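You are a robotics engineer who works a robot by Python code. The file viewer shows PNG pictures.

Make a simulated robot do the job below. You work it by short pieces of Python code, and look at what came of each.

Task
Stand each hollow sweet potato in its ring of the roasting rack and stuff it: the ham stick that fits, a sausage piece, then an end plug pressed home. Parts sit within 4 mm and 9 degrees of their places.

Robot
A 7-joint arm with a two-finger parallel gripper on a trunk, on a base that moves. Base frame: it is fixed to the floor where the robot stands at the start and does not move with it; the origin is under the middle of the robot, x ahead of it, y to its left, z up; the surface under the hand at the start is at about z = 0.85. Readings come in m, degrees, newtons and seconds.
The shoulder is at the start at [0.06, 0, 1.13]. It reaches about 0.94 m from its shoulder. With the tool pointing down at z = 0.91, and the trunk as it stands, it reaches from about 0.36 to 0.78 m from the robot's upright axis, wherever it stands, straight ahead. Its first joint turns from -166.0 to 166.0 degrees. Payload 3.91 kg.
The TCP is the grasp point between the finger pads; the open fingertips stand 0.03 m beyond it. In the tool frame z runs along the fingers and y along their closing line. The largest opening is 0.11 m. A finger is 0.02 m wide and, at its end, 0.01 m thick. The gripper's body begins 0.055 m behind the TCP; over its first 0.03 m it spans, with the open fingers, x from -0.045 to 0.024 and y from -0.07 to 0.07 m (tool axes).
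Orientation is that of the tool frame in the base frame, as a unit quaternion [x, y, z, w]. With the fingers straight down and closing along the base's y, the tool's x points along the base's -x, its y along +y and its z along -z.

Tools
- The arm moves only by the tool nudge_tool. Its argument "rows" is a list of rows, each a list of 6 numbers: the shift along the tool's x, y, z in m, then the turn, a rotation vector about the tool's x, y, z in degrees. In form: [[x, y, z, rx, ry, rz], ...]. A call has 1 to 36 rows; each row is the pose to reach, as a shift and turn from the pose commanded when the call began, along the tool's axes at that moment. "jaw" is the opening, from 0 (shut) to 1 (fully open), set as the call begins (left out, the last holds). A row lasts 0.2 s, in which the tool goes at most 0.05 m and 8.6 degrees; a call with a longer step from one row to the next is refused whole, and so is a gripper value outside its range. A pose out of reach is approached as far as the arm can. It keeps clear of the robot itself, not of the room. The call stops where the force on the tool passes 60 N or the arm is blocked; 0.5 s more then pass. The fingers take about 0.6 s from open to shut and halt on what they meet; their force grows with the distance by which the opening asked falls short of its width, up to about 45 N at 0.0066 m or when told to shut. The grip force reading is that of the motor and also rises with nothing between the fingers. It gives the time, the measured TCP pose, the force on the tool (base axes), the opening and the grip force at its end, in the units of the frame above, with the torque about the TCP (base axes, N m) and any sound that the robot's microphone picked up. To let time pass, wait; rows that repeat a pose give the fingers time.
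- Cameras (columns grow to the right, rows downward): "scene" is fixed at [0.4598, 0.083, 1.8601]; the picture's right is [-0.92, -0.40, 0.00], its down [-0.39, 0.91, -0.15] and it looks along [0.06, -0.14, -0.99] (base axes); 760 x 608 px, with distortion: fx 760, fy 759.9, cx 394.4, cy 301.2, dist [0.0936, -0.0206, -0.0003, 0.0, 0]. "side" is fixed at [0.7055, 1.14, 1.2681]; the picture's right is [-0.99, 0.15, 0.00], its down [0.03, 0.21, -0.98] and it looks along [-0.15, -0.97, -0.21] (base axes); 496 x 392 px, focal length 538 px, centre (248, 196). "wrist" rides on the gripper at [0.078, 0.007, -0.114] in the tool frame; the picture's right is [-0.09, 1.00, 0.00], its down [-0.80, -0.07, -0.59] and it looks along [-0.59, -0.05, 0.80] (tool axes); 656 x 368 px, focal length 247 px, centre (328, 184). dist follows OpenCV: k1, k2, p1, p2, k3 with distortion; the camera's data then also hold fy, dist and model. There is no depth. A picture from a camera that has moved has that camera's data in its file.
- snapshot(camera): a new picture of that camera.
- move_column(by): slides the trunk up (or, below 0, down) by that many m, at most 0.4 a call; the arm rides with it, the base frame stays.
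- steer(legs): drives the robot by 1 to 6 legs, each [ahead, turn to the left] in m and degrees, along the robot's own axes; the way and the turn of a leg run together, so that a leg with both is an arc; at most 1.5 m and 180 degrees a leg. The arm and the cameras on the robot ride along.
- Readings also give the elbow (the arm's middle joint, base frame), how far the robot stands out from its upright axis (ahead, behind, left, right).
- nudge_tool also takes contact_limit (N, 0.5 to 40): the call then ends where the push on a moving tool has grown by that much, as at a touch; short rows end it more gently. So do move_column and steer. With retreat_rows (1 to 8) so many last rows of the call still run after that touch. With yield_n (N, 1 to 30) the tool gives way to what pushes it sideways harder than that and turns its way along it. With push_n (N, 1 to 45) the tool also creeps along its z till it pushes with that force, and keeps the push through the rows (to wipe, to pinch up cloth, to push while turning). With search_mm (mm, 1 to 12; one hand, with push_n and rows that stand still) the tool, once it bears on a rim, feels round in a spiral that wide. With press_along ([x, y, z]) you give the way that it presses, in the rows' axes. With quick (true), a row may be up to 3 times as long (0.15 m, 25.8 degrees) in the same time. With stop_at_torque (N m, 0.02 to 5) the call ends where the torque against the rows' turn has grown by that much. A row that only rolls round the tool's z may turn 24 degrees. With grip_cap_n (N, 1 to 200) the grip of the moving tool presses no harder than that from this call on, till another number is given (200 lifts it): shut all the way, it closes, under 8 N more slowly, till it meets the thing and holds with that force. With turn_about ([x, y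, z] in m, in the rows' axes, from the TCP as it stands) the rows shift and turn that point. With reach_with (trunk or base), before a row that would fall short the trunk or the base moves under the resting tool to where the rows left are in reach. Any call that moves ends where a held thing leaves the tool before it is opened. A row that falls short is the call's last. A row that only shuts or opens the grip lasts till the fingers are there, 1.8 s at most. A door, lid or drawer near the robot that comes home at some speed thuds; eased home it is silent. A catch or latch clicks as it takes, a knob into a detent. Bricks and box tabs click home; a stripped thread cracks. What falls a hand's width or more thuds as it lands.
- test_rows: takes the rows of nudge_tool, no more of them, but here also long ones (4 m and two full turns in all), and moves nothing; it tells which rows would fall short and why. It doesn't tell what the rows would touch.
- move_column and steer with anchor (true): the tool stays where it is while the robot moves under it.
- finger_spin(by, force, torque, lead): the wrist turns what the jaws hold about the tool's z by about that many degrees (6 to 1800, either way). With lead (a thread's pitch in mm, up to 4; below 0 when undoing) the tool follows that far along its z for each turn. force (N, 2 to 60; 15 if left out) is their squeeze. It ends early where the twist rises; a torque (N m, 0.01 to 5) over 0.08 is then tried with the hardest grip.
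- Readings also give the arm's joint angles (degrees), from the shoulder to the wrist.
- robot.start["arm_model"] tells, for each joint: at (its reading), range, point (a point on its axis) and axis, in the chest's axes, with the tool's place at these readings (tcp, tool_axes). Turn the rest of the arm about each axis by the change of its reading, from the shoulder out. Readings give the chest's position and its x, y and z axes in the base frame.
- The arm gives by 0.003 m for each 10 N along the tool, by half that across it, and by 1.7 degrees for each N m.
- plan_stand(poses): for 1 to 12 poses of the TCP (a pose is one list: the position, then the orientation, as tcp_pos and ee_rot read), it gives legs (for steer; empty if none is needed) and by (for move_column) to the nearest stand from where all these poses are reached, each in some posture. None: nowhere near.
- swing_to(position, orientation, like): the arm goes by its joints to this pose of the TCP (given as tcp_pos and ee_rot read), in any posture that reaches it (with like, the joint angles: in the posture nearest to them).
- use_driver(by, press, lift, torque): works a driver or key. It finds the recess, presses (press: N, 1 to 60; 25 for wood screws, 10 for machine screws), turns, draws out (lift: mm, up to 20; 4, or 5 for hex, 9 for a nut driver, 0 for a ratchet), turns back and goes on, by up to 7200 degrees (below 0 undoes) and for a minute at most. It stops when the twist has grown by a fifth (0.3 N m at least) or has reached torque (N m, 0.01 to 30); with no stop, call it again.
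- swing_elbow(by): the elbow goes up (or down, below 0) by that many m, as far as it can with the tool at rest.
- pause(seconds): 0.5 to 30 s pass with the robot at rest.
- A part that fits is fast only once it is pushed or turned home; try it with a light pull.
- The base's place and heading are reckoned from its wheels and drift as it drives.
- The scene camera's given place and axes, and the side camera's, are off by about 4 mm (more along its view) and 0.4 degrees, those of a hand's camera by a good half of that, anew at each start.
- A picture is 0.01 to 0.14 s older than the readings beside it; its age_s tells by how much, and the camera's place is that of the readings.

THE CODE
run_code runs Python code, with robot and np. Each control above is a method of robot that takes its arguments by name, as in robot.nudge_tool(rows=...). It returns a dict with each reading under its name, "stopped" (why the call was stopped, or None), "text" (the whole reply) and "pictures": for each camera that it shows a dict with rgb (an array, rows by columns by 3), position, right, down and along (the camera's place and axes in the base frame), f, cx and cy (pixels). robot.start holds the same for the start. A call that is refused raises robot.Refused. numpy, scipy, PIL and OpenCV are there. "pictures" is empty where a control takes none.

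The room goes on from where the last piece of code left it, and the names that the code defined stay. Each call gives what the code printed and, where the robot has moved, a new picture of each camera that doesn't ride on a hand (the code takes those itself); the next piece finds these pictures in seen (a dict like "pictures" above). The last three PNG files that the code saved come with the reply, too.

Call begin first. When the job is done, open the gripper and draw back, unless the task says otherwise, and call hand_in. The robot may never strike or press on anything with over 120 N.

Request:
begin()

```text
The code runs in /workdir/runs/start0.
clock: 0.0
tcp_pos: [0.3926, 0.1239, 1.1644]
ee_rot: [0.0, 1.0, 0.0, 0.0]
ft_force: [0.7, -0.7, 1.0]
moment: [0.0, 0.03, 0.0]
opening: 0.1102
grip_force: 0.1
joint angles: [-12.9, -0.9, 7.6, 120.4, 0.1, 60.4, 20.4]
elbow: [0.0888, 0.0115, 1.513]
trunk travel left (down, up): [-0.575, 0.035]
robot x, y, heading: [-0.001, -0.0016, -0.2]
stands out: [0.446, 0.25, 0.258, 0.258]
chest position: [-0.0007, 0.0002, 1.1306]
chest axes: [[1.0, 0.0, 0.0], [0.0, 1.0, -0.0001], [0.0, 0.0001, 1.0]]
at 0 s; pictures: scene, side
```

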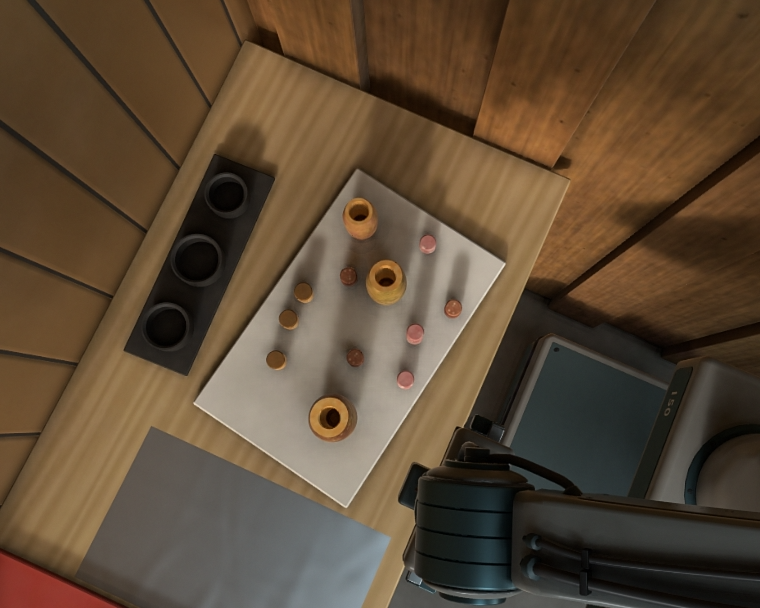

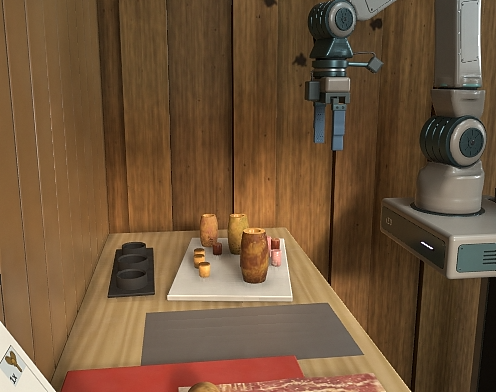

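```python
import numpy as np, cv2
from PIL import Image
print({k:(v if k!='pictures' else None) for k,v in robot.start.items()})
for n,p in robot.start['pictures'].items():
    print(n,{k:v for k,v in p.items() if k!='rgb'})
sc=robot.start['pictures']['scene']['rgb']; sd=robot.start['pictures']['side']['rgb']
Image.fromarray(sc[130:530,100:530]).resize((1290,1200),Image.LANCZOS).save('a.png')
Image.fromarray(sd[190:330,90:320]).resize((1380,840),Image.LANCZOS).save('b.png')
w=robot.snapshot(camera='wrist')
print(w['text'])
p=w['pictures']['wrist'];print({k:v for k,v in p.items() if k!='rgb'})
Image.fromarray(p['rgb']).resize((1312,736),Image.LANCZOS).save('c.png')
```

```text
{'stopped': None, 'text': 'clock: 0.0\ntcp_pos: [0.3926, 0.1239, 1.1644]\nee_rot: [0.0, 1.0, 0.0, 0.0]\nft_force: [0.7, -0.7, 1.0]\nmoment: [0.0, 0.03, 0.0]\nopening: 0.1102\ngrip_force: 0.1\njoint angles: [-12.9, -0.9, 7.6, 120.4, 0.1, 60.4, 20.4]\nelbow: [0.0888, 0.0115, 1.513]\ntrunk travel left (down, up): [-0.575, 0.035]\nrobot x, y, heading: [-0.001, -0.0016, -0.2]\nstands out: [0.446, 0.25, 0.258, 0.258]\nchest position: [-0.0007, 0.0002, 1.1306]\nchest axes: [[1.0, 0.0, 0.0], [0.0, 1.0, -0.0001], [0.0, 0.0001, 1.0]]', 'clock': 0.0, 'tcp_pos': [0.3926, 0.1239, 1.1644], 'ee_rot': [0.0, 1.0, 0.0, 0.0], 'ft_force': [0.7, -0.7, 1.0], 'moment': [0.0, 0.03, 0.0], 'opening': 0.1102, 'grip_force': 0.1, 'joint angles': [-12.9, -0.9, 7.6, 120.4, 0.1, 60.4, 20.4], 'elbow': [0.0888, 0.0115, 1.513], 'trunk travel left (down, up)': [-0.575, 0.035], 'robot x, y, heading': [-0.001, -0.0016, -0.2], 'stands out': [0.446, 0.25, 0.258, 0.258], 'chest position': [-0.0007, 0.0002, 1.1306], 'chest axes': [[1.0, 0.0, 0.0], [0.0, 1.0, -0.0001], [0.0, 0.0001, 1.0]], 'pictures': None, 'arm_model': {'at': [-12.86, -0.89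, 7.56, 120.44, 0.13, 60.44, 20.36], 'range': [[-164.0, 164.0], [-84.0, 118.0], [-147.0, 147.0], [2.0, 147.0], [-164.0, 164.0], [-115.0, 115.0], [-172.0, 172.0]], 'point': [[0.06, -0.0001, -0.1599], [0.06, -0.0001, 0.0001], [0.0582, -0.0005, 0.114], [0.0896, 0.0117, 0.3806], [0.1984, 0.0522, 0.3582], [0.3925, 0.1242, 0.2408], [0.3925, 0.1242, 0.1708]], 'axis': [[0.0, 0.0001, -1.0], [-0.2225, 0.9749, 0.0001], [-0.0152, -0.0036, 0.9999], [-0.3489, 0.9372, -0.002], [0.8156, 0.3026, -0.4933], [-0.3478, 0.9376, 0.0], [0.0001, 0.0001, -1.0]], 'slides': [False, False, False, False, False, False, False], 'tcp': [0.3925, 0.1242, 0.0358], 'tool_axes': [[-1.0, 0.0, -0.0001], [0.0, 1.0, 0.0001], [0.0001, 0.0001, -1.0]]}}
scene {'position': array([0.4598, 0.083 , 1.8601]), 'right': array([-0.9186, -0.3952,  0.    ]), 'down': array([-0.3908,  0.9083, -0.1492]), 'along': array([ 0.059 , -0.137 , -0.9888]), 'f': 760.0, 'cx': 394.4, 'cy': 301.2, 'fy': 759.9, 'dist': array([ 0.0936, -0.0206, -0.0003,  0.    ,  0.    ]), 'model': 'radial', 'age_s': 0.041}
wrist {'position': array([0.3157, 0.1319, 1.2799]), 'right': array([ 8.810e-02,  9.961e-01, -6.000e-04]), 'down': array([ 0.8014, -0.0705,  0.594 ]), 'along': array([ 0.5917, -0.0529, -0.8044]), 'f': 246.9, 'cx': 328.0, 'cy': 184.0, 'age_s': 0.021}
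side {'position': array([0.7055, 1.14  , 1.2681]), 'right': array([-0.9885,  0.1511,  0.    ]), 'down': array([ 0.0322,  0.2109, -0.977 ]), 'along': array([-0.1476, -0.9658, -0.2133]), 'f': 538.5, 'cx': 248.0, 'cy': 196.0, 'age_s': 0.037}
taken
{'position': array([0.3157, 0.1319, 1.2799]), 'right': array([ 8.810e-02,  9.961e-01, -6.000e-04]), 'down': array([ 0.8014, -0.0705,  0.594 ]), 'along': array([ 0.5917, -0.0529, -0.8044]), 'f': 246.9, 'cx': 328.0, 'cy': 184.0, 'age_s': 0.021}
at 0 s; pictures: a.png, b.png, c.png
```

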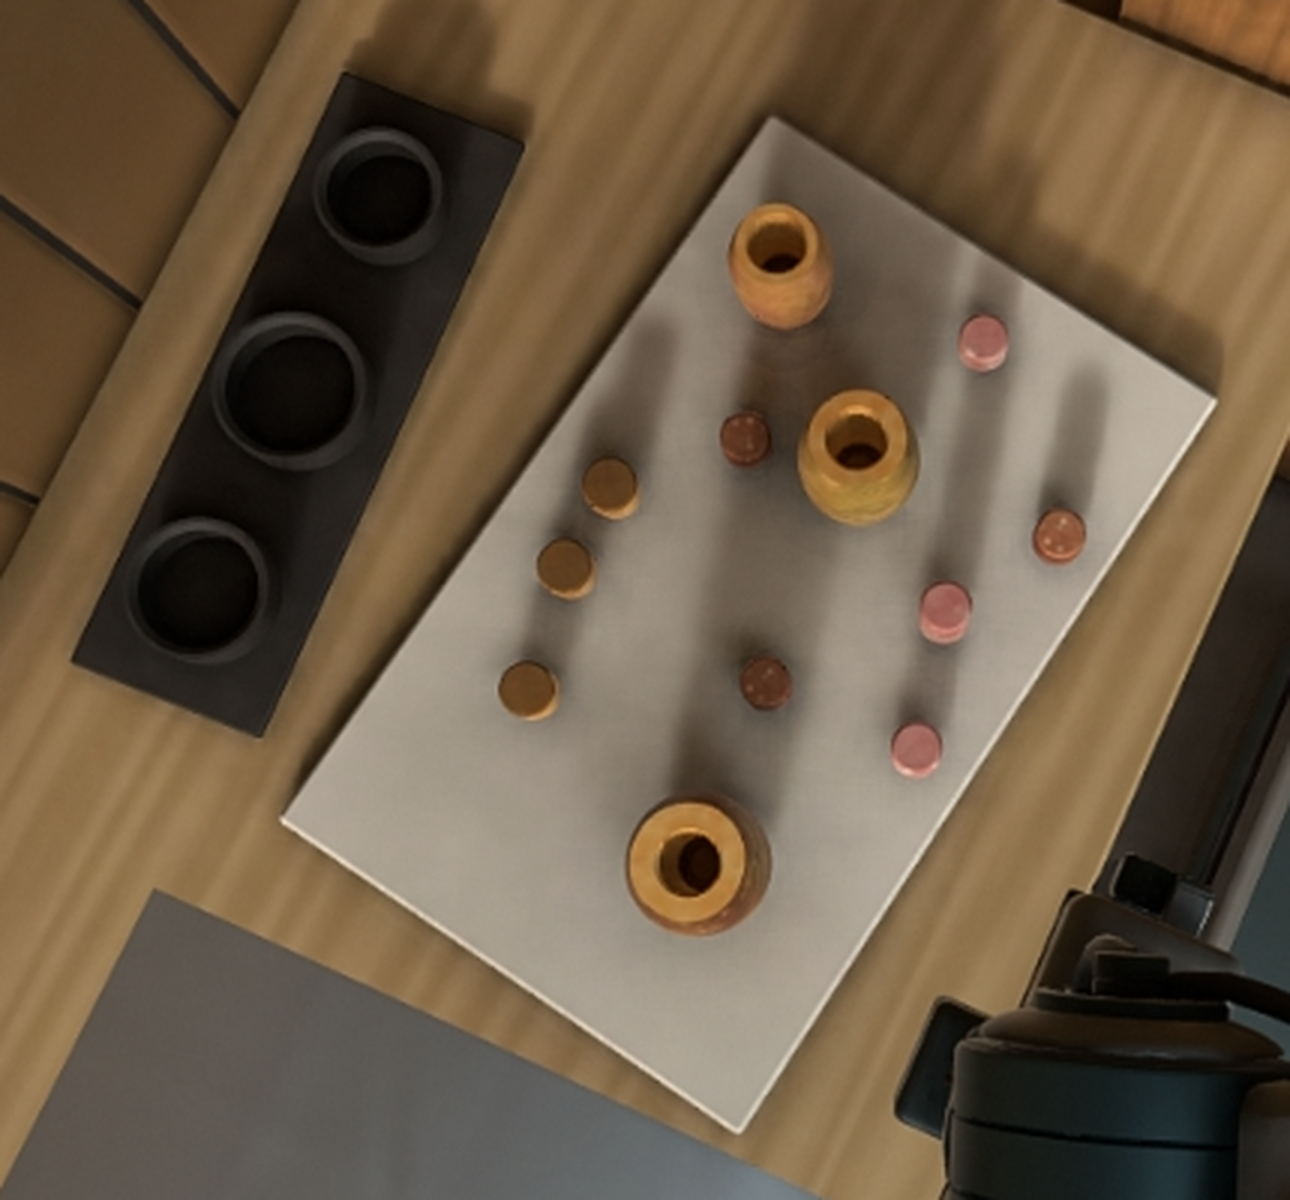

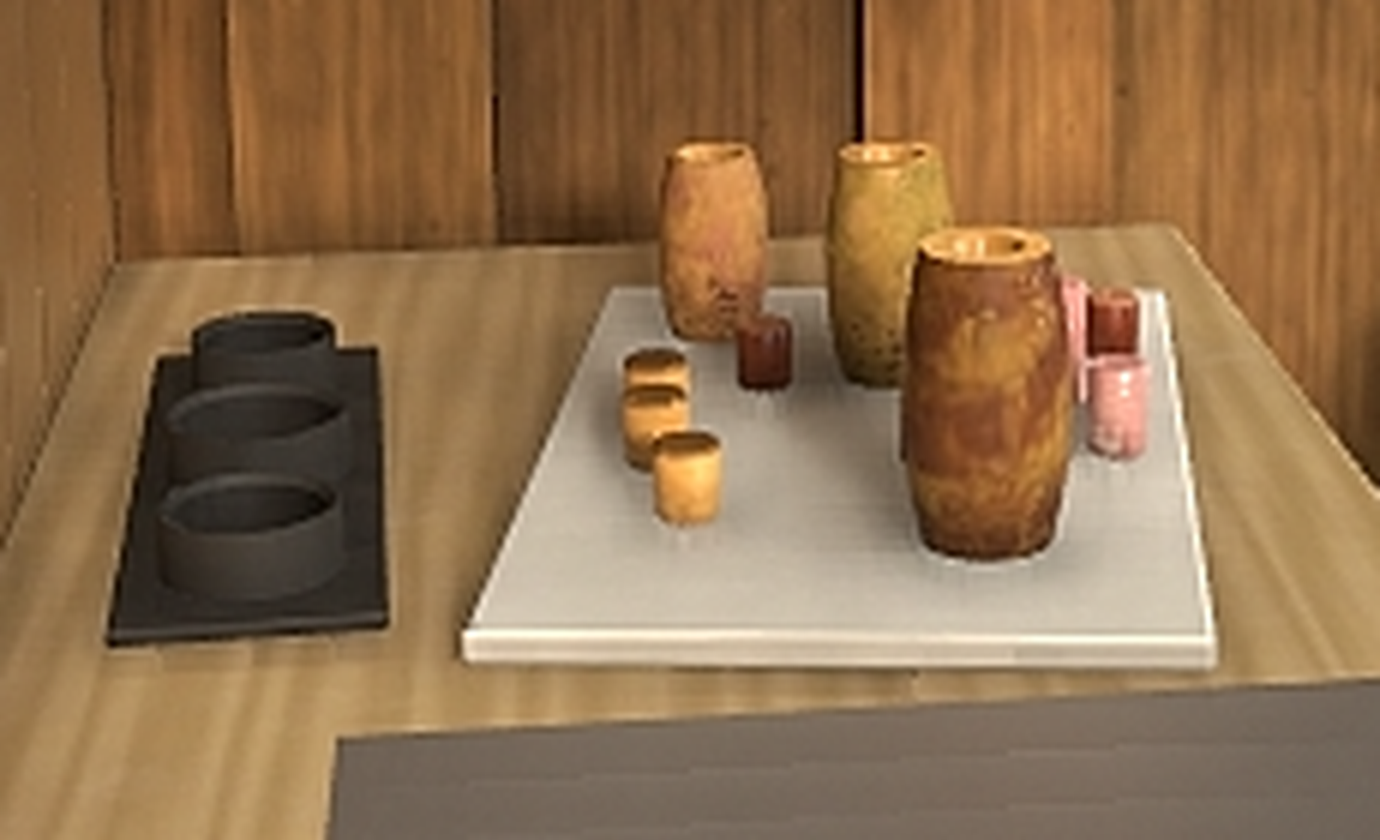

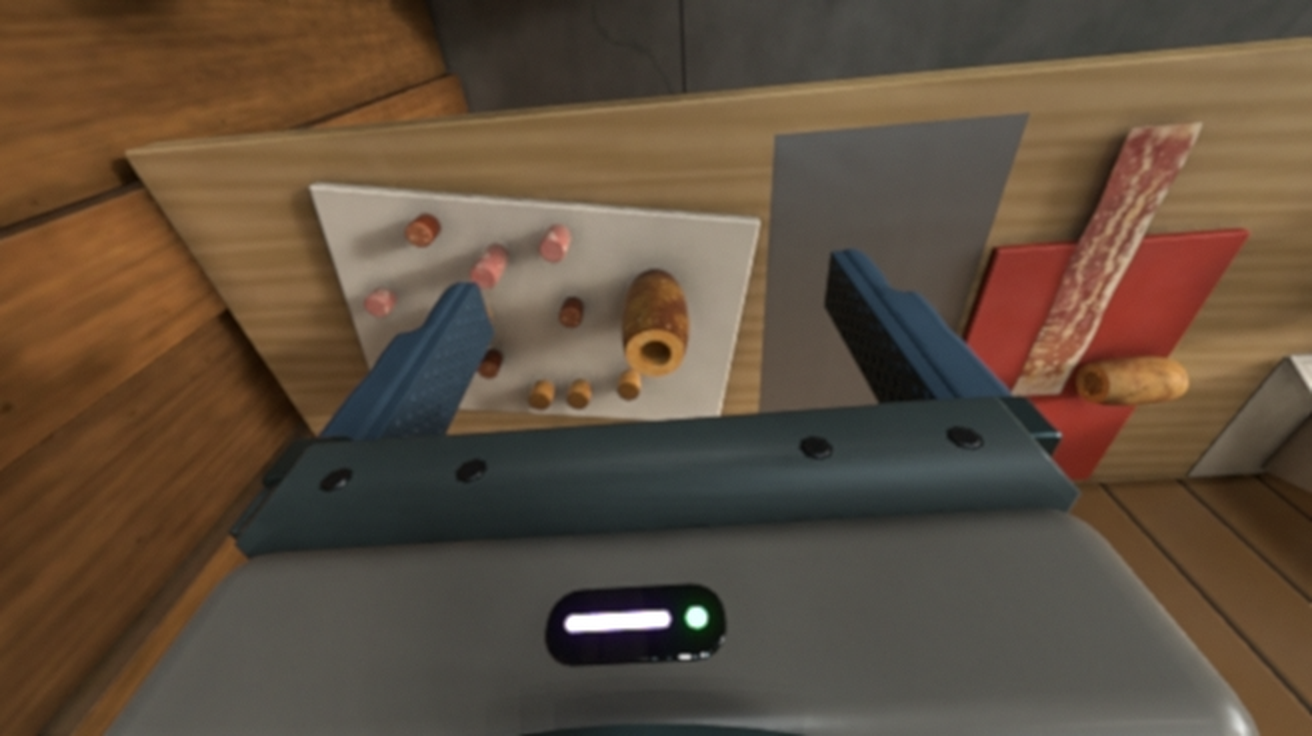

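```python
from scipy.spatial.transform import Rotation as R
def cam_axes(p): return np.array([p['right'],p['down'],p['along']],float)
def ray(p,u,v):
    fy=p.get('fy',p['f'])
    if 'dist' in p:
        K=np.array([[p['f'],0,p['cx']],[0,fy,p['cy']],[0,0,1]])
        xy=cv2.undistortPoints(np.array([[[u,v]]],float),K,np.array(p['dist'],float))[0,0]
    else: xy=np.array([(u-p['cx'])/p['f'],(v-p['cy'])/fy])
    d=cam_axes(p).T@np.array([xy[0],xy[1],1.]);return np.array(p['position'],float),d/np.linalg.norm(d)
def onz(p,u,v,z):
    o,d=ray(p,u,v);return o+d*(z-o[2])/d[2]
def proj(p,X):
    X=np.atleast_2d(X);c=(X-np.array(p['position']))@cam_axes(p).T
    x=c[:,0]/c[:,2];y=c[:,1]/c[:,2]
    if 'dist' in p:
        k1,k2,p1,p2,k3=p['dist'];r2=x*x+y*y;g=1+k1*r2+k2*r2**2+k3*r2**3
        x,y=x*g+2*p1*x*y+p2*(r2+2*x*x),y*g+p1*(r2+2*y*y)+2*p2*x*y
    return np.stack([x*p['f']+p['cx'],y*p.get('fy',p['f'])+p['cy']],1)
def tri(obs):
    A=np.zeros((3,3));b=np.zeros(3);rs=[ray(*o) for o in obs]
    for o,d in rs:
        M=np.eye(3)-np.outer(d,d);A+=M;b+=M@o
    X=np.linalg.solve(A,b)
    return X,[round(float(np.linalg.norm(np.cross(X-o,d))),4) for o,d in rs]
np.set_printoptions(precision=4,suppress=True,linewidth=160)
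S=robot.start['pictures']['scene'];D=robot.start['pictures']['side']
a=lambda u,v:(S,100+(u+.5)/3-.5,130+(v+.5)/3-.5)
b=lambda u,v:(D,90+(u+.5)/6-.5,190+(v+.5)/6-.5)
for n,(ua,ub) in dict(P1=((776,243),(710,153)),P2=((858,432),(888,153)),P3=((686,861),(985,245)),
  plugC=((527,688),(688,441)),plugB=((564,565),(655,393)),plugA=((610,483),(657,358)),sausA=((744,435),(765,320)),sausC=((1060,532),(1112,297)),hamC=((917,747),(1118,364)),
  ring1=((377,190),(264,330)),ring2=((290,387),(258,410)),ring3=((196,588),(252,502)),
  bc1=((283,820),(464,630)),bc2=((738,1130),(1215,635)),bc3=((772,118),(612,290)),bc4=((1215,400),(1163,292)),
  rk1=((72,660),(108,630)),rk2=((262,735),(388,615))).items():
    print(n,*tri([a(*ua),b(*ub)]))
```

```text
P1 [ 0.6053 -0.1317  0.942 ] [0.0046, 0.0046]
P2 [ 0.541  -0.0699  0.9554] [0.0042, 0.0042]
P3 [0.5333 0.1131 0.9698] [0.0036, 0.0036]
plugC [0.6309 0.0764 0.8929] [0.0039, 0.0039]
plugB [0.6387 0.0224 0.8927] [0.0042, 0.0042]
plugA [ 0.6354 -0.0177  0.8929] [0.0043, 0.0043]
sausA [ 0.5909 -0.0597  0.8929] [0.0042, 0.0042]
sausC [ 0.4498 -0.075   0.8915] [0.0046, 0.0046]
hamC [0.4699 0.0341 0.8997] [0.0045, 0.0045]
ring1 [ 0.7839 -0.0968  0.8858] [0.0044, 0.0044]
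ring2 [ 0.7811 -0.002   0.8849] [0.0043, 0.0043]
ring3 [0.7788 0.093  0.8848] [0.0033, 0.0033]
bc1 [0.7084 0.1686 0.8659] [0.0046, 0.0046]
bc2 [0.4754 0.2093 0.8672] [0.0035, 0.0035]
bc3 [ 0.6427 -0.2023  0.8645] [0.0052, 0.0052]
bc4 [ 0.4095 -0.1609  0.8662] [0.0049, 0.0049]
rk1 [0.8217 0.1424 0.862 ] [0.0039, 0.0039]
rk2 [0.7333 0.1398 0.8607] [0.0041, 0.0041]
at 0 s; pictures: none, as the robot has not moved
```

```python
for uv in [(570,180),(500,340),(395,590),(246,41),(110,300),(10,510)]:
    print(uv,onz(S,*uv,0.853))
for z in (0.2,0.3,0.4):print('base front',z,onz(S,548,335,z),onz(S,500,440,z))
for z in (0.9,0.95,1.0):print('chest front',z,onz(S,685,362,z),onz(S,635,495,z))
Image.fromarray(sd).resize((1488,1176),Image.LANCZOS).save('b.png')
Image.fromarray(sc).resize((1520,1216),Image.LANCZOS).save('a.png')
print(robot.plan_stand(poses=[[0.785,-0.1,0.95,0,1,0,0],[0.785,-0.1,1.1,0,1,0,0],[0.78,0.095,1.1,0,1,0,0],[0.45,-0.075,0.9,0,1,0,0],[0.45,-0.075,1.08,0,1,0,0]]))
```

```text
(570, 180) [ 0.3661 -0.3046  0.853 ]
(500, 340) [ 0.3706 -0.0641  0.853 ]
(395, 590) [0.3746 0.2793 0.853 ]
(246, 41) [ 0.8546 -0.3115  0.853 ]
(110, 300) [0.8664 0.0908 0.853 ]
(10, 510) [0.858  0.3773 0.853 ]
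base front 0.2 [ 0.2209 -0.211   0.2   ] [0.2325 0.0397 0.2   ]
base front 0.3 [ 0.2353 -0.1933  0.3   ] [0.2462 0.0423 0.3   ]
base front 0.4 [ 0.2497 -0.1756  0.4   ] [0.2599 0.0449 0.4   ]
chest front 0.9 [ 0.1542 -0.1227  0.9   ] [0.1549 0.0531 0.9   ]
chest front 0.95 [ 0.1701 -0.112   0.95  ] [0.1707 0.0547 0.95  ]
chest front 1.0 [ 0.186  -0.1013  1.    ] [0.1866 0.0562 1.    ]
{'stopped': None, 'text': 'legs: [[0.0, 26.6], [0.1677, 0.0], [0.0, -26.6]]\nby: 0.0', 'legs': [[0.0, 26.6], [0.1677, 0.0], [0.0, -26.6]], 'by': 0.0, 'pictures': {}}
at 0 s; pictures: scene, side, b.png, a.png
```

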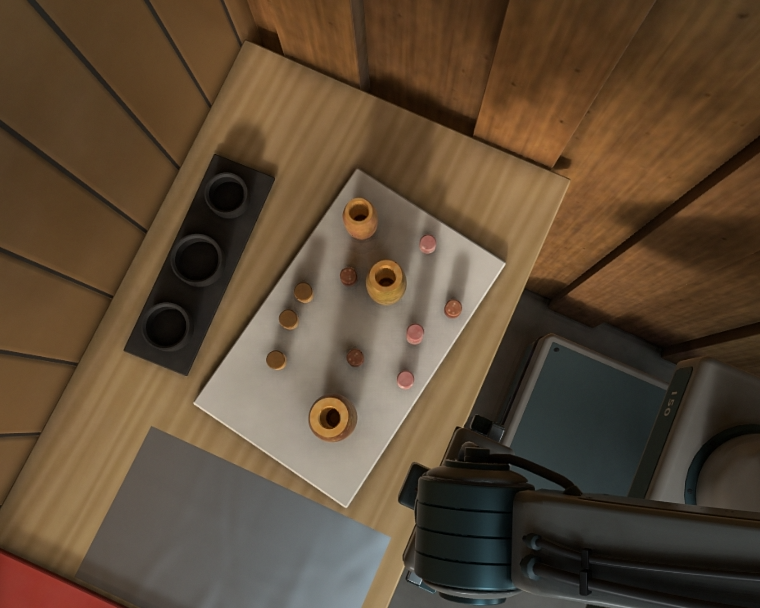

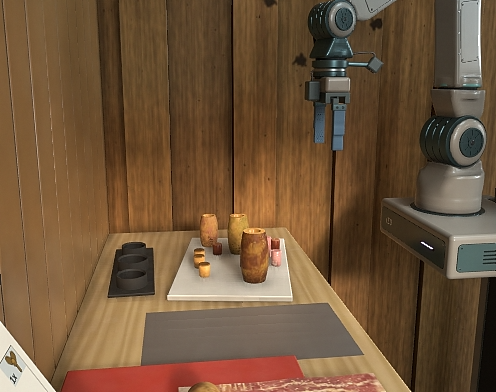

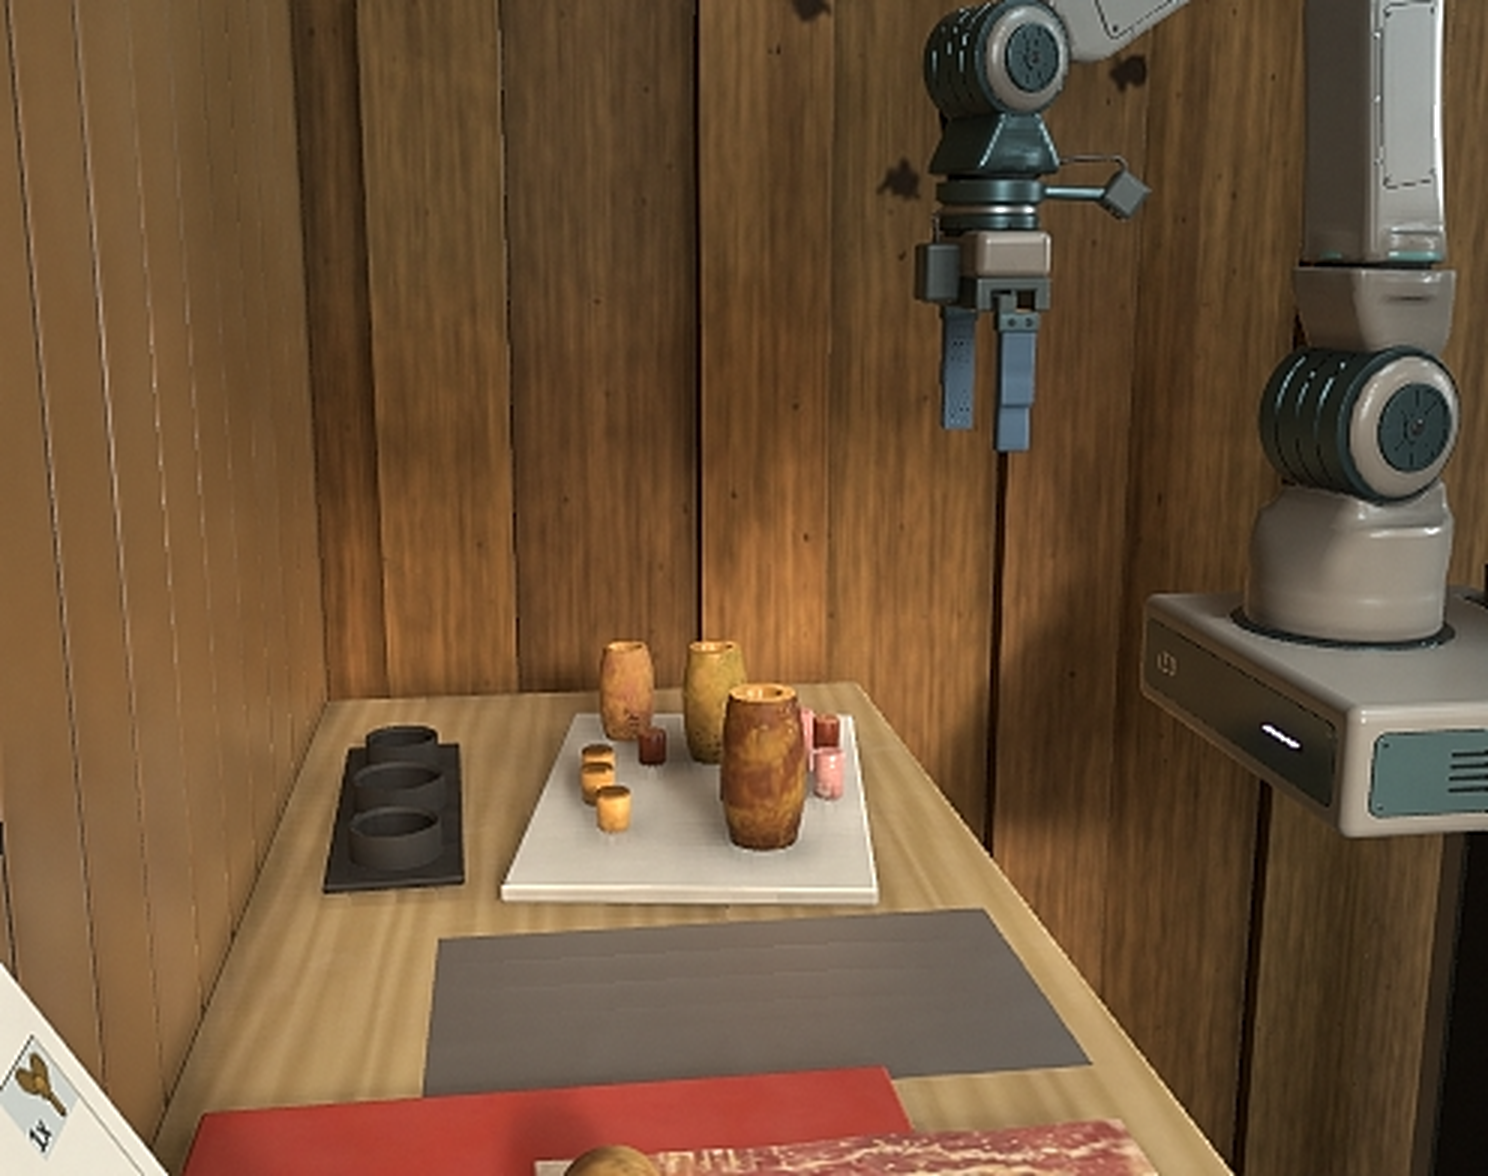

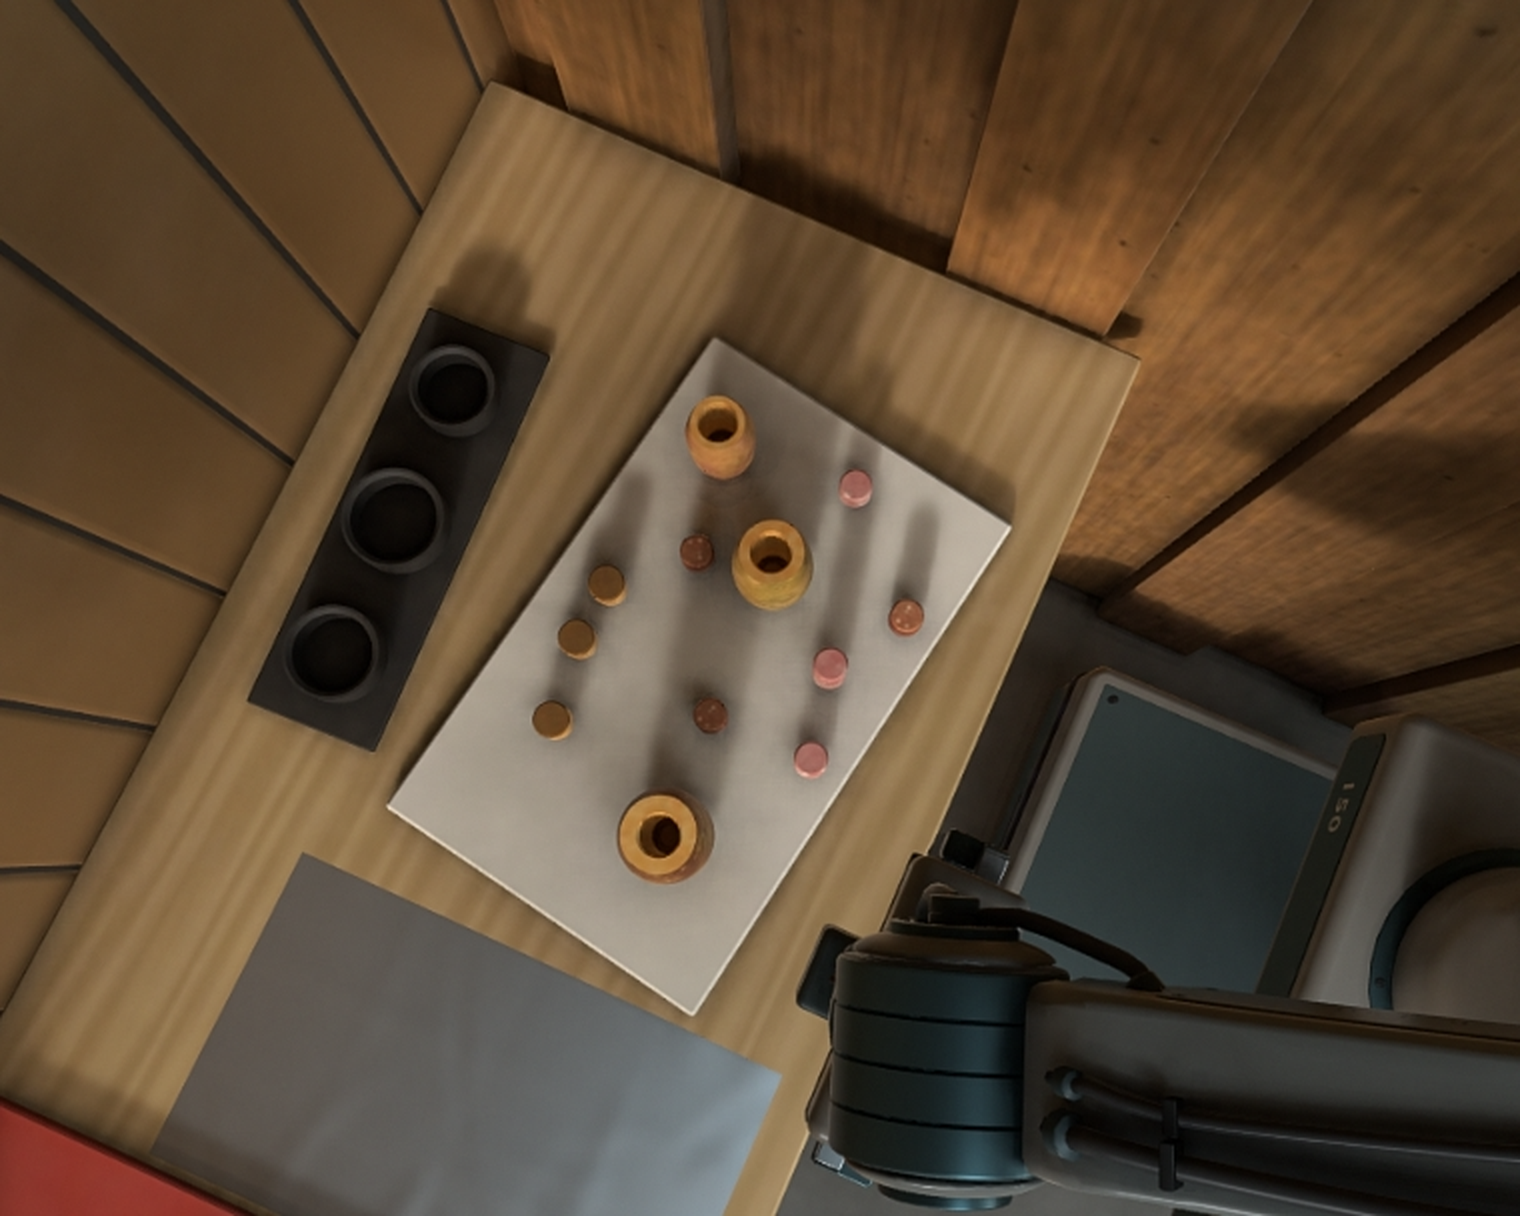

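```python
r=robot.steer(legs=[[0.055,0]]);print(r['text'])
ST={'r':r}
def rot_of(r): return R.from_quat(r['ee_rot'])
R0=R.from_quat([0,1,0,0])
def yawR(y,tilt=0):
    # yaw about base z (deg); tilt about tool y (deg)
    return R.from_euler('z',y,degrees=True)*R0*R.from_euler('y',tilt,degrees=True)
CMD={'p':np.array(r['tcp_pos']),'R':rot_of(r)}
def row_to(p,Rt,p0=None,Rb=None):
    p0=CMD['p'] if p0 is None else p0;Rb=CMD['R'] if Rb is None else Rb
    return list(Rb.inv().apply(np.array(p)-p0))+list((Rb.inv()*Rt).as_rotvec(degrees=True))
for P in ([0.785,-0.1,0.93],[0.785,-0.1,1.0],[0.785,-0.1,1.08],[0.78,0.095,1.08],[0.45,-0.075,0.9],[0.45,-0.075,1.05],[0.47,0.03,1.05],[0.47,0.03,0.9]):
    print(P,robot.test_rows(rows=[row_to(P,R0)])['text'])
```

```text
clock: 1.2
tcp_pos: [0.4471, 0.1247, 1.1653]
ee_rot: [0.0, 1.0, 0.0, 0.0]
ft_force: [0.7, -0.1, -0.1]
moment: [0.05, 0.0, -0.02]
opening: 0.1102
grip_force: 0.0
joint angles: [-12.9, -0.9, 7.6, 120.4, 0.1, 60.4, 20.4]
elbow: [0.1449, 0.0118, 1.51]
trunk travel left (down, up): [-0.575, 0.035]
robot x, y, heading: [0.0557, -0.0006, -0.1]
stands out: [0.447, 0.25, 0.258, 0.258]
chest position: [0.0542, 0.0004, 1.1297]
chest axes: [[1.0, -0.0001, -0.0006], [0.0001, 1.0, -0.0001], [0.0006, 0.0001, 1.0]]
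[0.785, -0.1, 0.93] every row is in reach
[0.785, -0.1, 1.0] every row is in reach
[0.785, -0.1, 1.08] every row is in reach
[0.78, 0.095, 1.08] every row is in reach
[0.45, -0.075, 0.9] every row is in reach
[0.45, -0.075, 1.05] every row is in reach
[0.47, 0.03, 1.05] every row is in reach
[0.47, 0.03, 0.9] every row is in reach
at 1 s; pictures: scene, side
```

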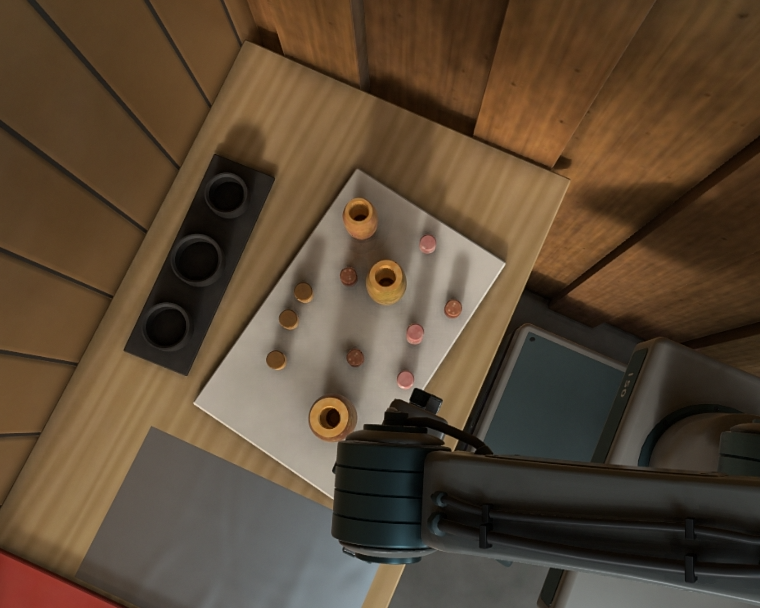

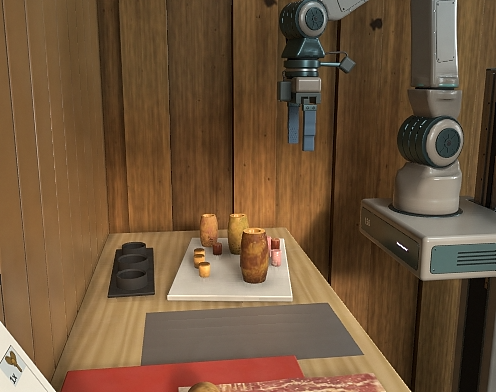

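```python
LOG=[]
def go(p=None,Rt=None,v=0.12,w=30,jaw=None,hold=1,show=False,**kw):
    p=CMD['p'].copy() if p is None else np.array(p,float);Rt=CMD['R'] if Rt is None else Rt
    full=np.array(row_to(p,Rt));d=np.linalg.norm(full[:3]);ang=np.linalg.norm(full[3:])
    n=int(max(1,np.ceil(max(d/(v*0.2),ang/(w*0.2)))))
    if n>3 and 'contact_limit' not in kw:
        n=min(n+2,36-hold);wts=np.ones(n);wts[0]=wts[-1]=0.35;wts[1]=wts[-2]=0.7;s=np.cumsum(wts)/wts.sum()
    else:
        n=min(n,36-hold);s=np.arange(1,n+1)/n
    rows=[list(map(float,full*t)) for t in s]+[list(map(float,full))]*hold
    if jaw is not None: kw['jaw']=float(jaw)
    r=robot.nudge_tool(rows=rows,**kw);ST['r']=r
    if r['stopped'] or 'push_n' in kw or 'yield_n' in kw:
        print('STOP/FORCE:',r['stopped']);CMD['p']=np.array(r['tcp_pos']);CMD['R']=Rt if ang<1e-3 else rot_of(r)
    else:
        CMD['p']=p;CMD['R']=Rt;LOG.append((p,np.array(r['tcp_pos'])))
    if show: print(r['text'])
    else: print('t',r['clock'],'tcp',r['tcp_pos'],'err',np.round((np.array(r['tcp_pos'])-p)*1000,1),'rot',np.round((rot_of(r)*Rt.inv()).as_rotvec(degrees=True),2),'F',r['ft_force'],'op',r['opening'],'g',r['grip_force'],{k:r[k] for k in r if 'sound' in k or 'heard' in k})
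    return r
VIEWS=[]
def snap(name=None,scale=2,keep=True):
    p=robot.snapshot(camera='wrist')['pictures']['wrist'];p=dict(p);p['cmd_p']=CMD['p'].copy();p['cmd_R']=CMD['R'];p['tcp']=np.array(ST['r']['tcp_pos']);p['R']=rot_of(ST['r'])
    if keep: VIEWS.append(p)
    if name: Image.fromarray(p['rgb'][:230]).resize((656*scale,230*scale),Image.LANCZOS).save(name)
    return p
def stack(ps,name,scale=2,box=(0,0,656,230)):
    im=np.vstack([p['rgb'][box[1]:box[3],box[0]:box[2]] for p in ps]);Image.fromarray(im).resize((im.shape[1]*scale,im.shape[0]*scale),Image.LANCZOS).save(name)
for P in ([0.47,0.05,1.05],[0.47,-0.08,1.04],[0.58,-0.08,1.04],[0.58,0.05,1.04],[0.74,0.05,1.03],[0.74,-0.06,1.03]):
    go(P,R0,hold=2);snap()
stack(VIEWS[0:3],'a.png');stack(VIEWS[3:6],'b.png')
print(ST['r']['text'])
```

```text
t 3.2 tcp [0.4693, 0.0498, 1.0508] err [-0.7 -0.2  0.8] rot [0. 0. 0.] F [-0.4, 0.2, 1.0] op 0.1102 g 0.0 {}
t 5.3 tcp [0.4704, -0.0803, 1.039] err [ 0.4 -0.3 -1. ] rot [0. 0. 0.] F [0.0, -1.0, -0.2] op 0.1102 g 0.0 {}
t 7.2 tcp [0.5795, -0.0795, 1.0418] err [-0.5  0.5  1.8] rot [0. 0. 0.] F [-0.2, -0.1, -0.3] op 0.1102 g 0.0 {}
t 9.3 tcp [0.5804, 0.049, 1.0412] err [ 0.4 -1.   1.2] rot [0. 0. 0.] F [-0.4, -0.1, -0.2] op 0.1102 g 0.1 {}
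t 11.8 tcp [0.7398, 0.0495, 1.0293] err [-0.2 -0.5 -0.7] rot [0. 0. 0.] F [0.2, 0.1, 0.4] op 0.1102 g 0.1 {}
t 13.7 tcp [0.7393, -0.0607, 1.0303] err [-0.7 -0.7  0.3] rot [0. 0. 0.] F [-0.4, -0.1, 0.0] op 0.1102 g 0.0 {}
clock: 13.7
tcp_pos: [0.7393, -0.0607, 1.0303]
ee_rot: [0.0, 1.0, 0.0, 0.0]
ft_force: [-0.4, -0.1, 0.0]
mean force: [-0.01, 0.3, 0.0]
moment: [0.02, 0.0, 0.02]
opening: 0.1102
grip_force: 0.0
joint angles: [4.8, 46.2, -1.4, 71.6, 1.1, 62.2, -6.2]
elbow: [0.4159, -0.0274, 1.3654]
joints allow a turn about the tool's z of: [200.0, -190.0]
trunk travel left (down, up): [-0.575, 0.035]
robot x, y, heading: [0.0557, -0.0006, -0.1]
stands out: [0.731, 0.25, 0.258, 0.258]
chest position: [0.0535, -0.0004, 1.1303]
chest axes: [[1.0, -0.0002, -0.0001], [0.0002, 1.0, 0.0], [0.0001, 0.0, 1.0]]
at 14 s; pictures: scene, side, a.png, b.png
```

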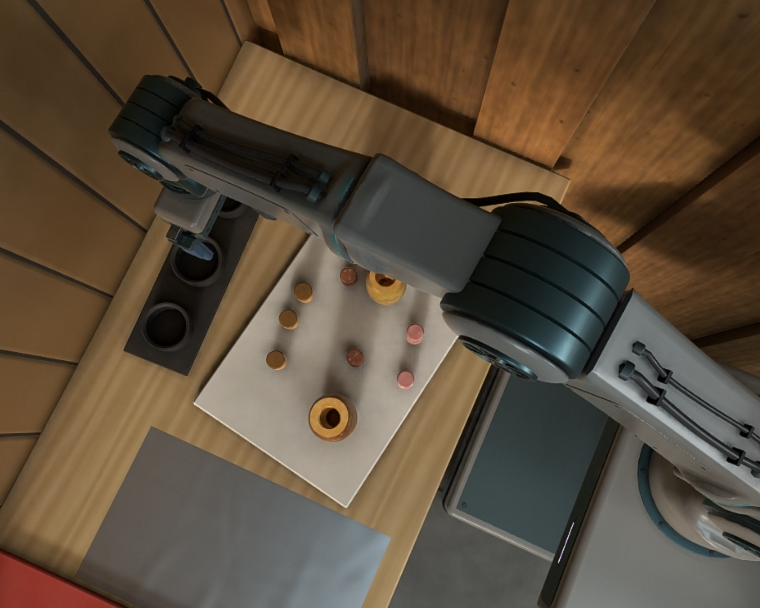

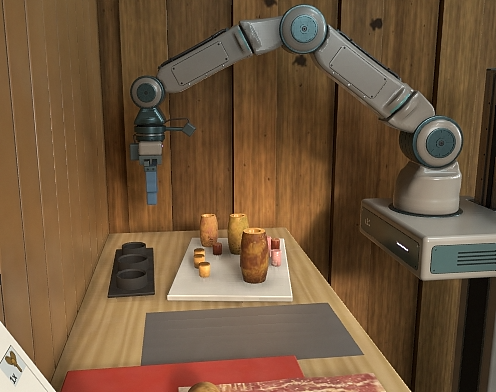

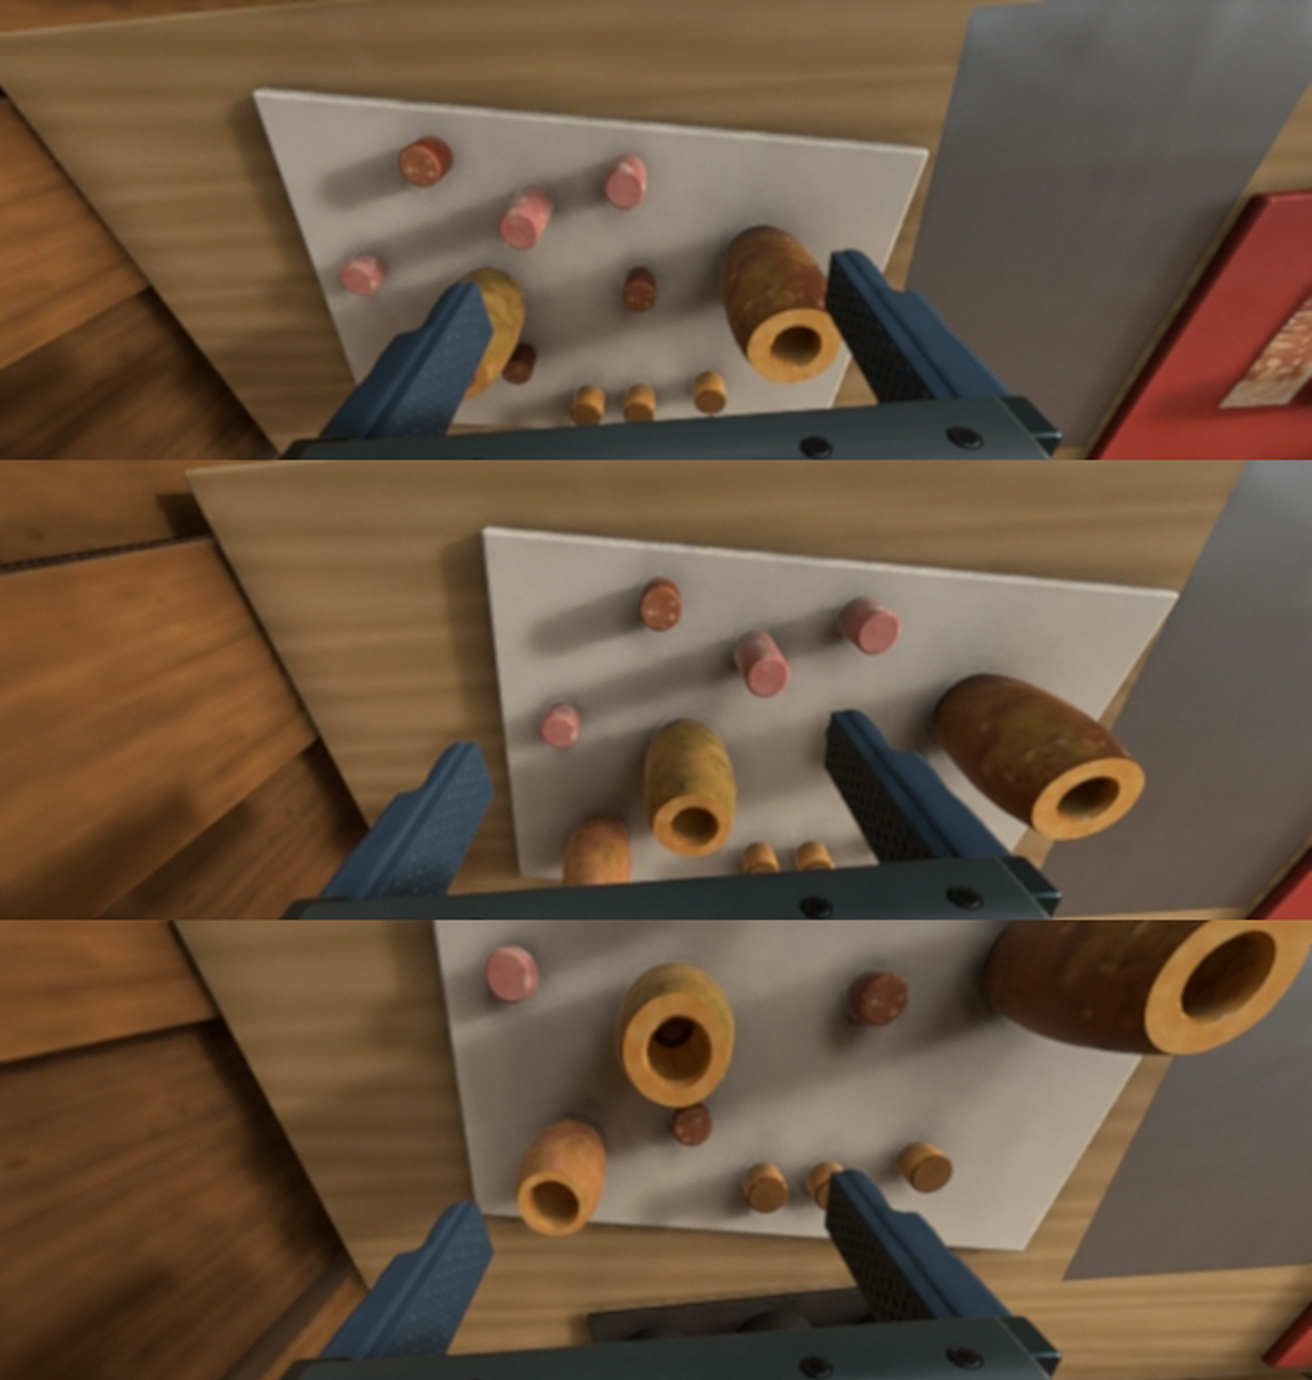

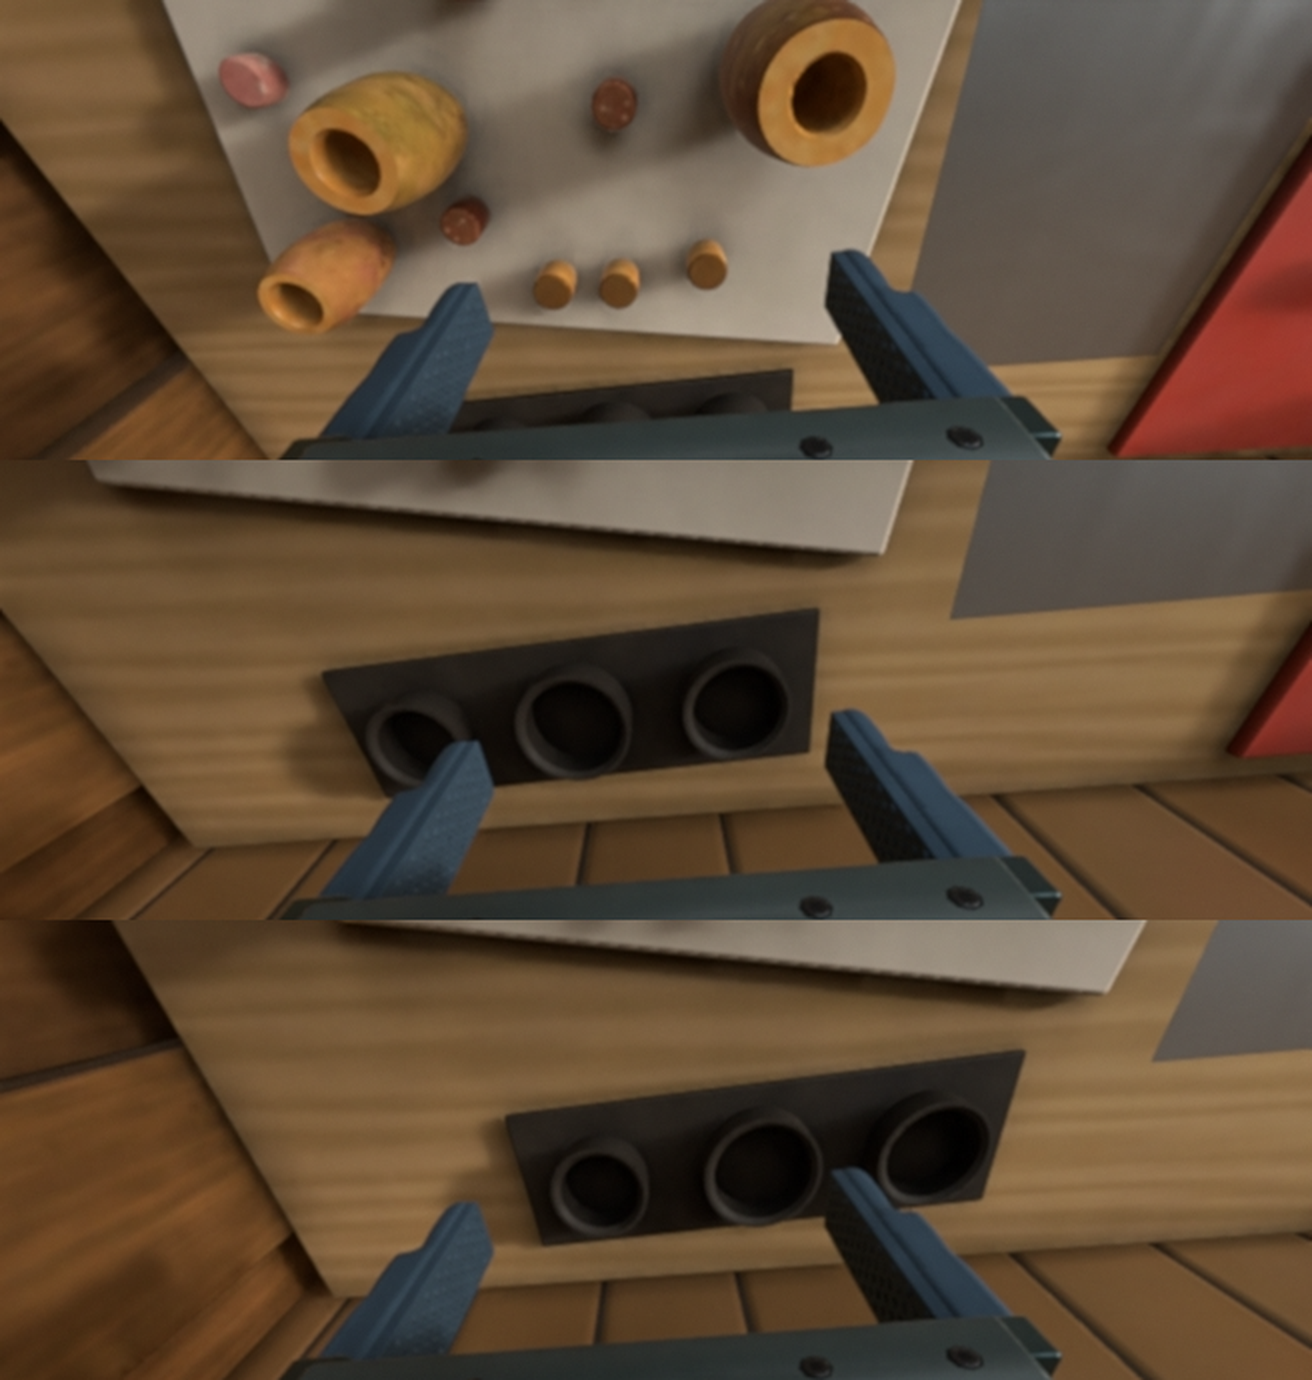

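```python
for P,y in (([0.70,0.0,1.05],0),([0.56,0.0,1.06],45),([0.55,0.03,1.05],90),([0.55,-0.07,1.05],90),([0.56,0.0,1.06],135),([0.56,-0.02,1.05],175)):
    go(P,yawR(y),hold=2);snap()
print(ST['r']['joint angles'])
stack(VIEWS[6:9],'a.png');stack(VIEWS[9:12],'b.png')
```

```text
t 15.5 tcp [0.7013, -0.0009, 1.0496] err [ 1.3 -0.9 -0.4] rot [0. 0. 0.] F [-0.6, -0.3, 0.6] op 0.1102 g 0.0 {}
t 18.1 tcp [0.559, 0.0002, 1.0591] err [-1.   0.2 -0.9] rot [ 0.15 -0.06  0.03] F [0.6, -0.6, -0.4] op 0.1102 g 0.1 {}
t 20.5 tcp [0.5496, 0.0285, 1.0499] err [-0.4 -1.5 -0.1] rot [-0.16  0.16  0.16] F [0.4, 0.9, -0.2] op 0.1102 g 0.1 {}
t 22.6 tcp [0.5502, -0.0709, 1.0505] err [ 0.2 -0.9  0.5] rot [-0.16  0.16  0.  ] F [0.3, -1.0, -0.7] op 0.1102 g 0.1 {}
t 25.2 tcp [0.5589, -0.0002, 1.0597] err [-1.1 -0.2 -0.3] rot [-0.04 -0.11  0.08] F [0.2, -1.2, 0.1] op 0.1102 g 0.1 {}
t 27.5 tcp [0.5593, -0.0215, 1.0522] err [-0.7 -1.5  2.2] rot [-0.12 -0.11 -0.16] F [0.3, -0.5, -0.4] op 0.1102 g 0.1 {}
[32.5, 24.3, 36.4, 113.7, -19.3, 47.9, -160.3]
at 28 s; pictures: scene, side, a.png, b.png
```

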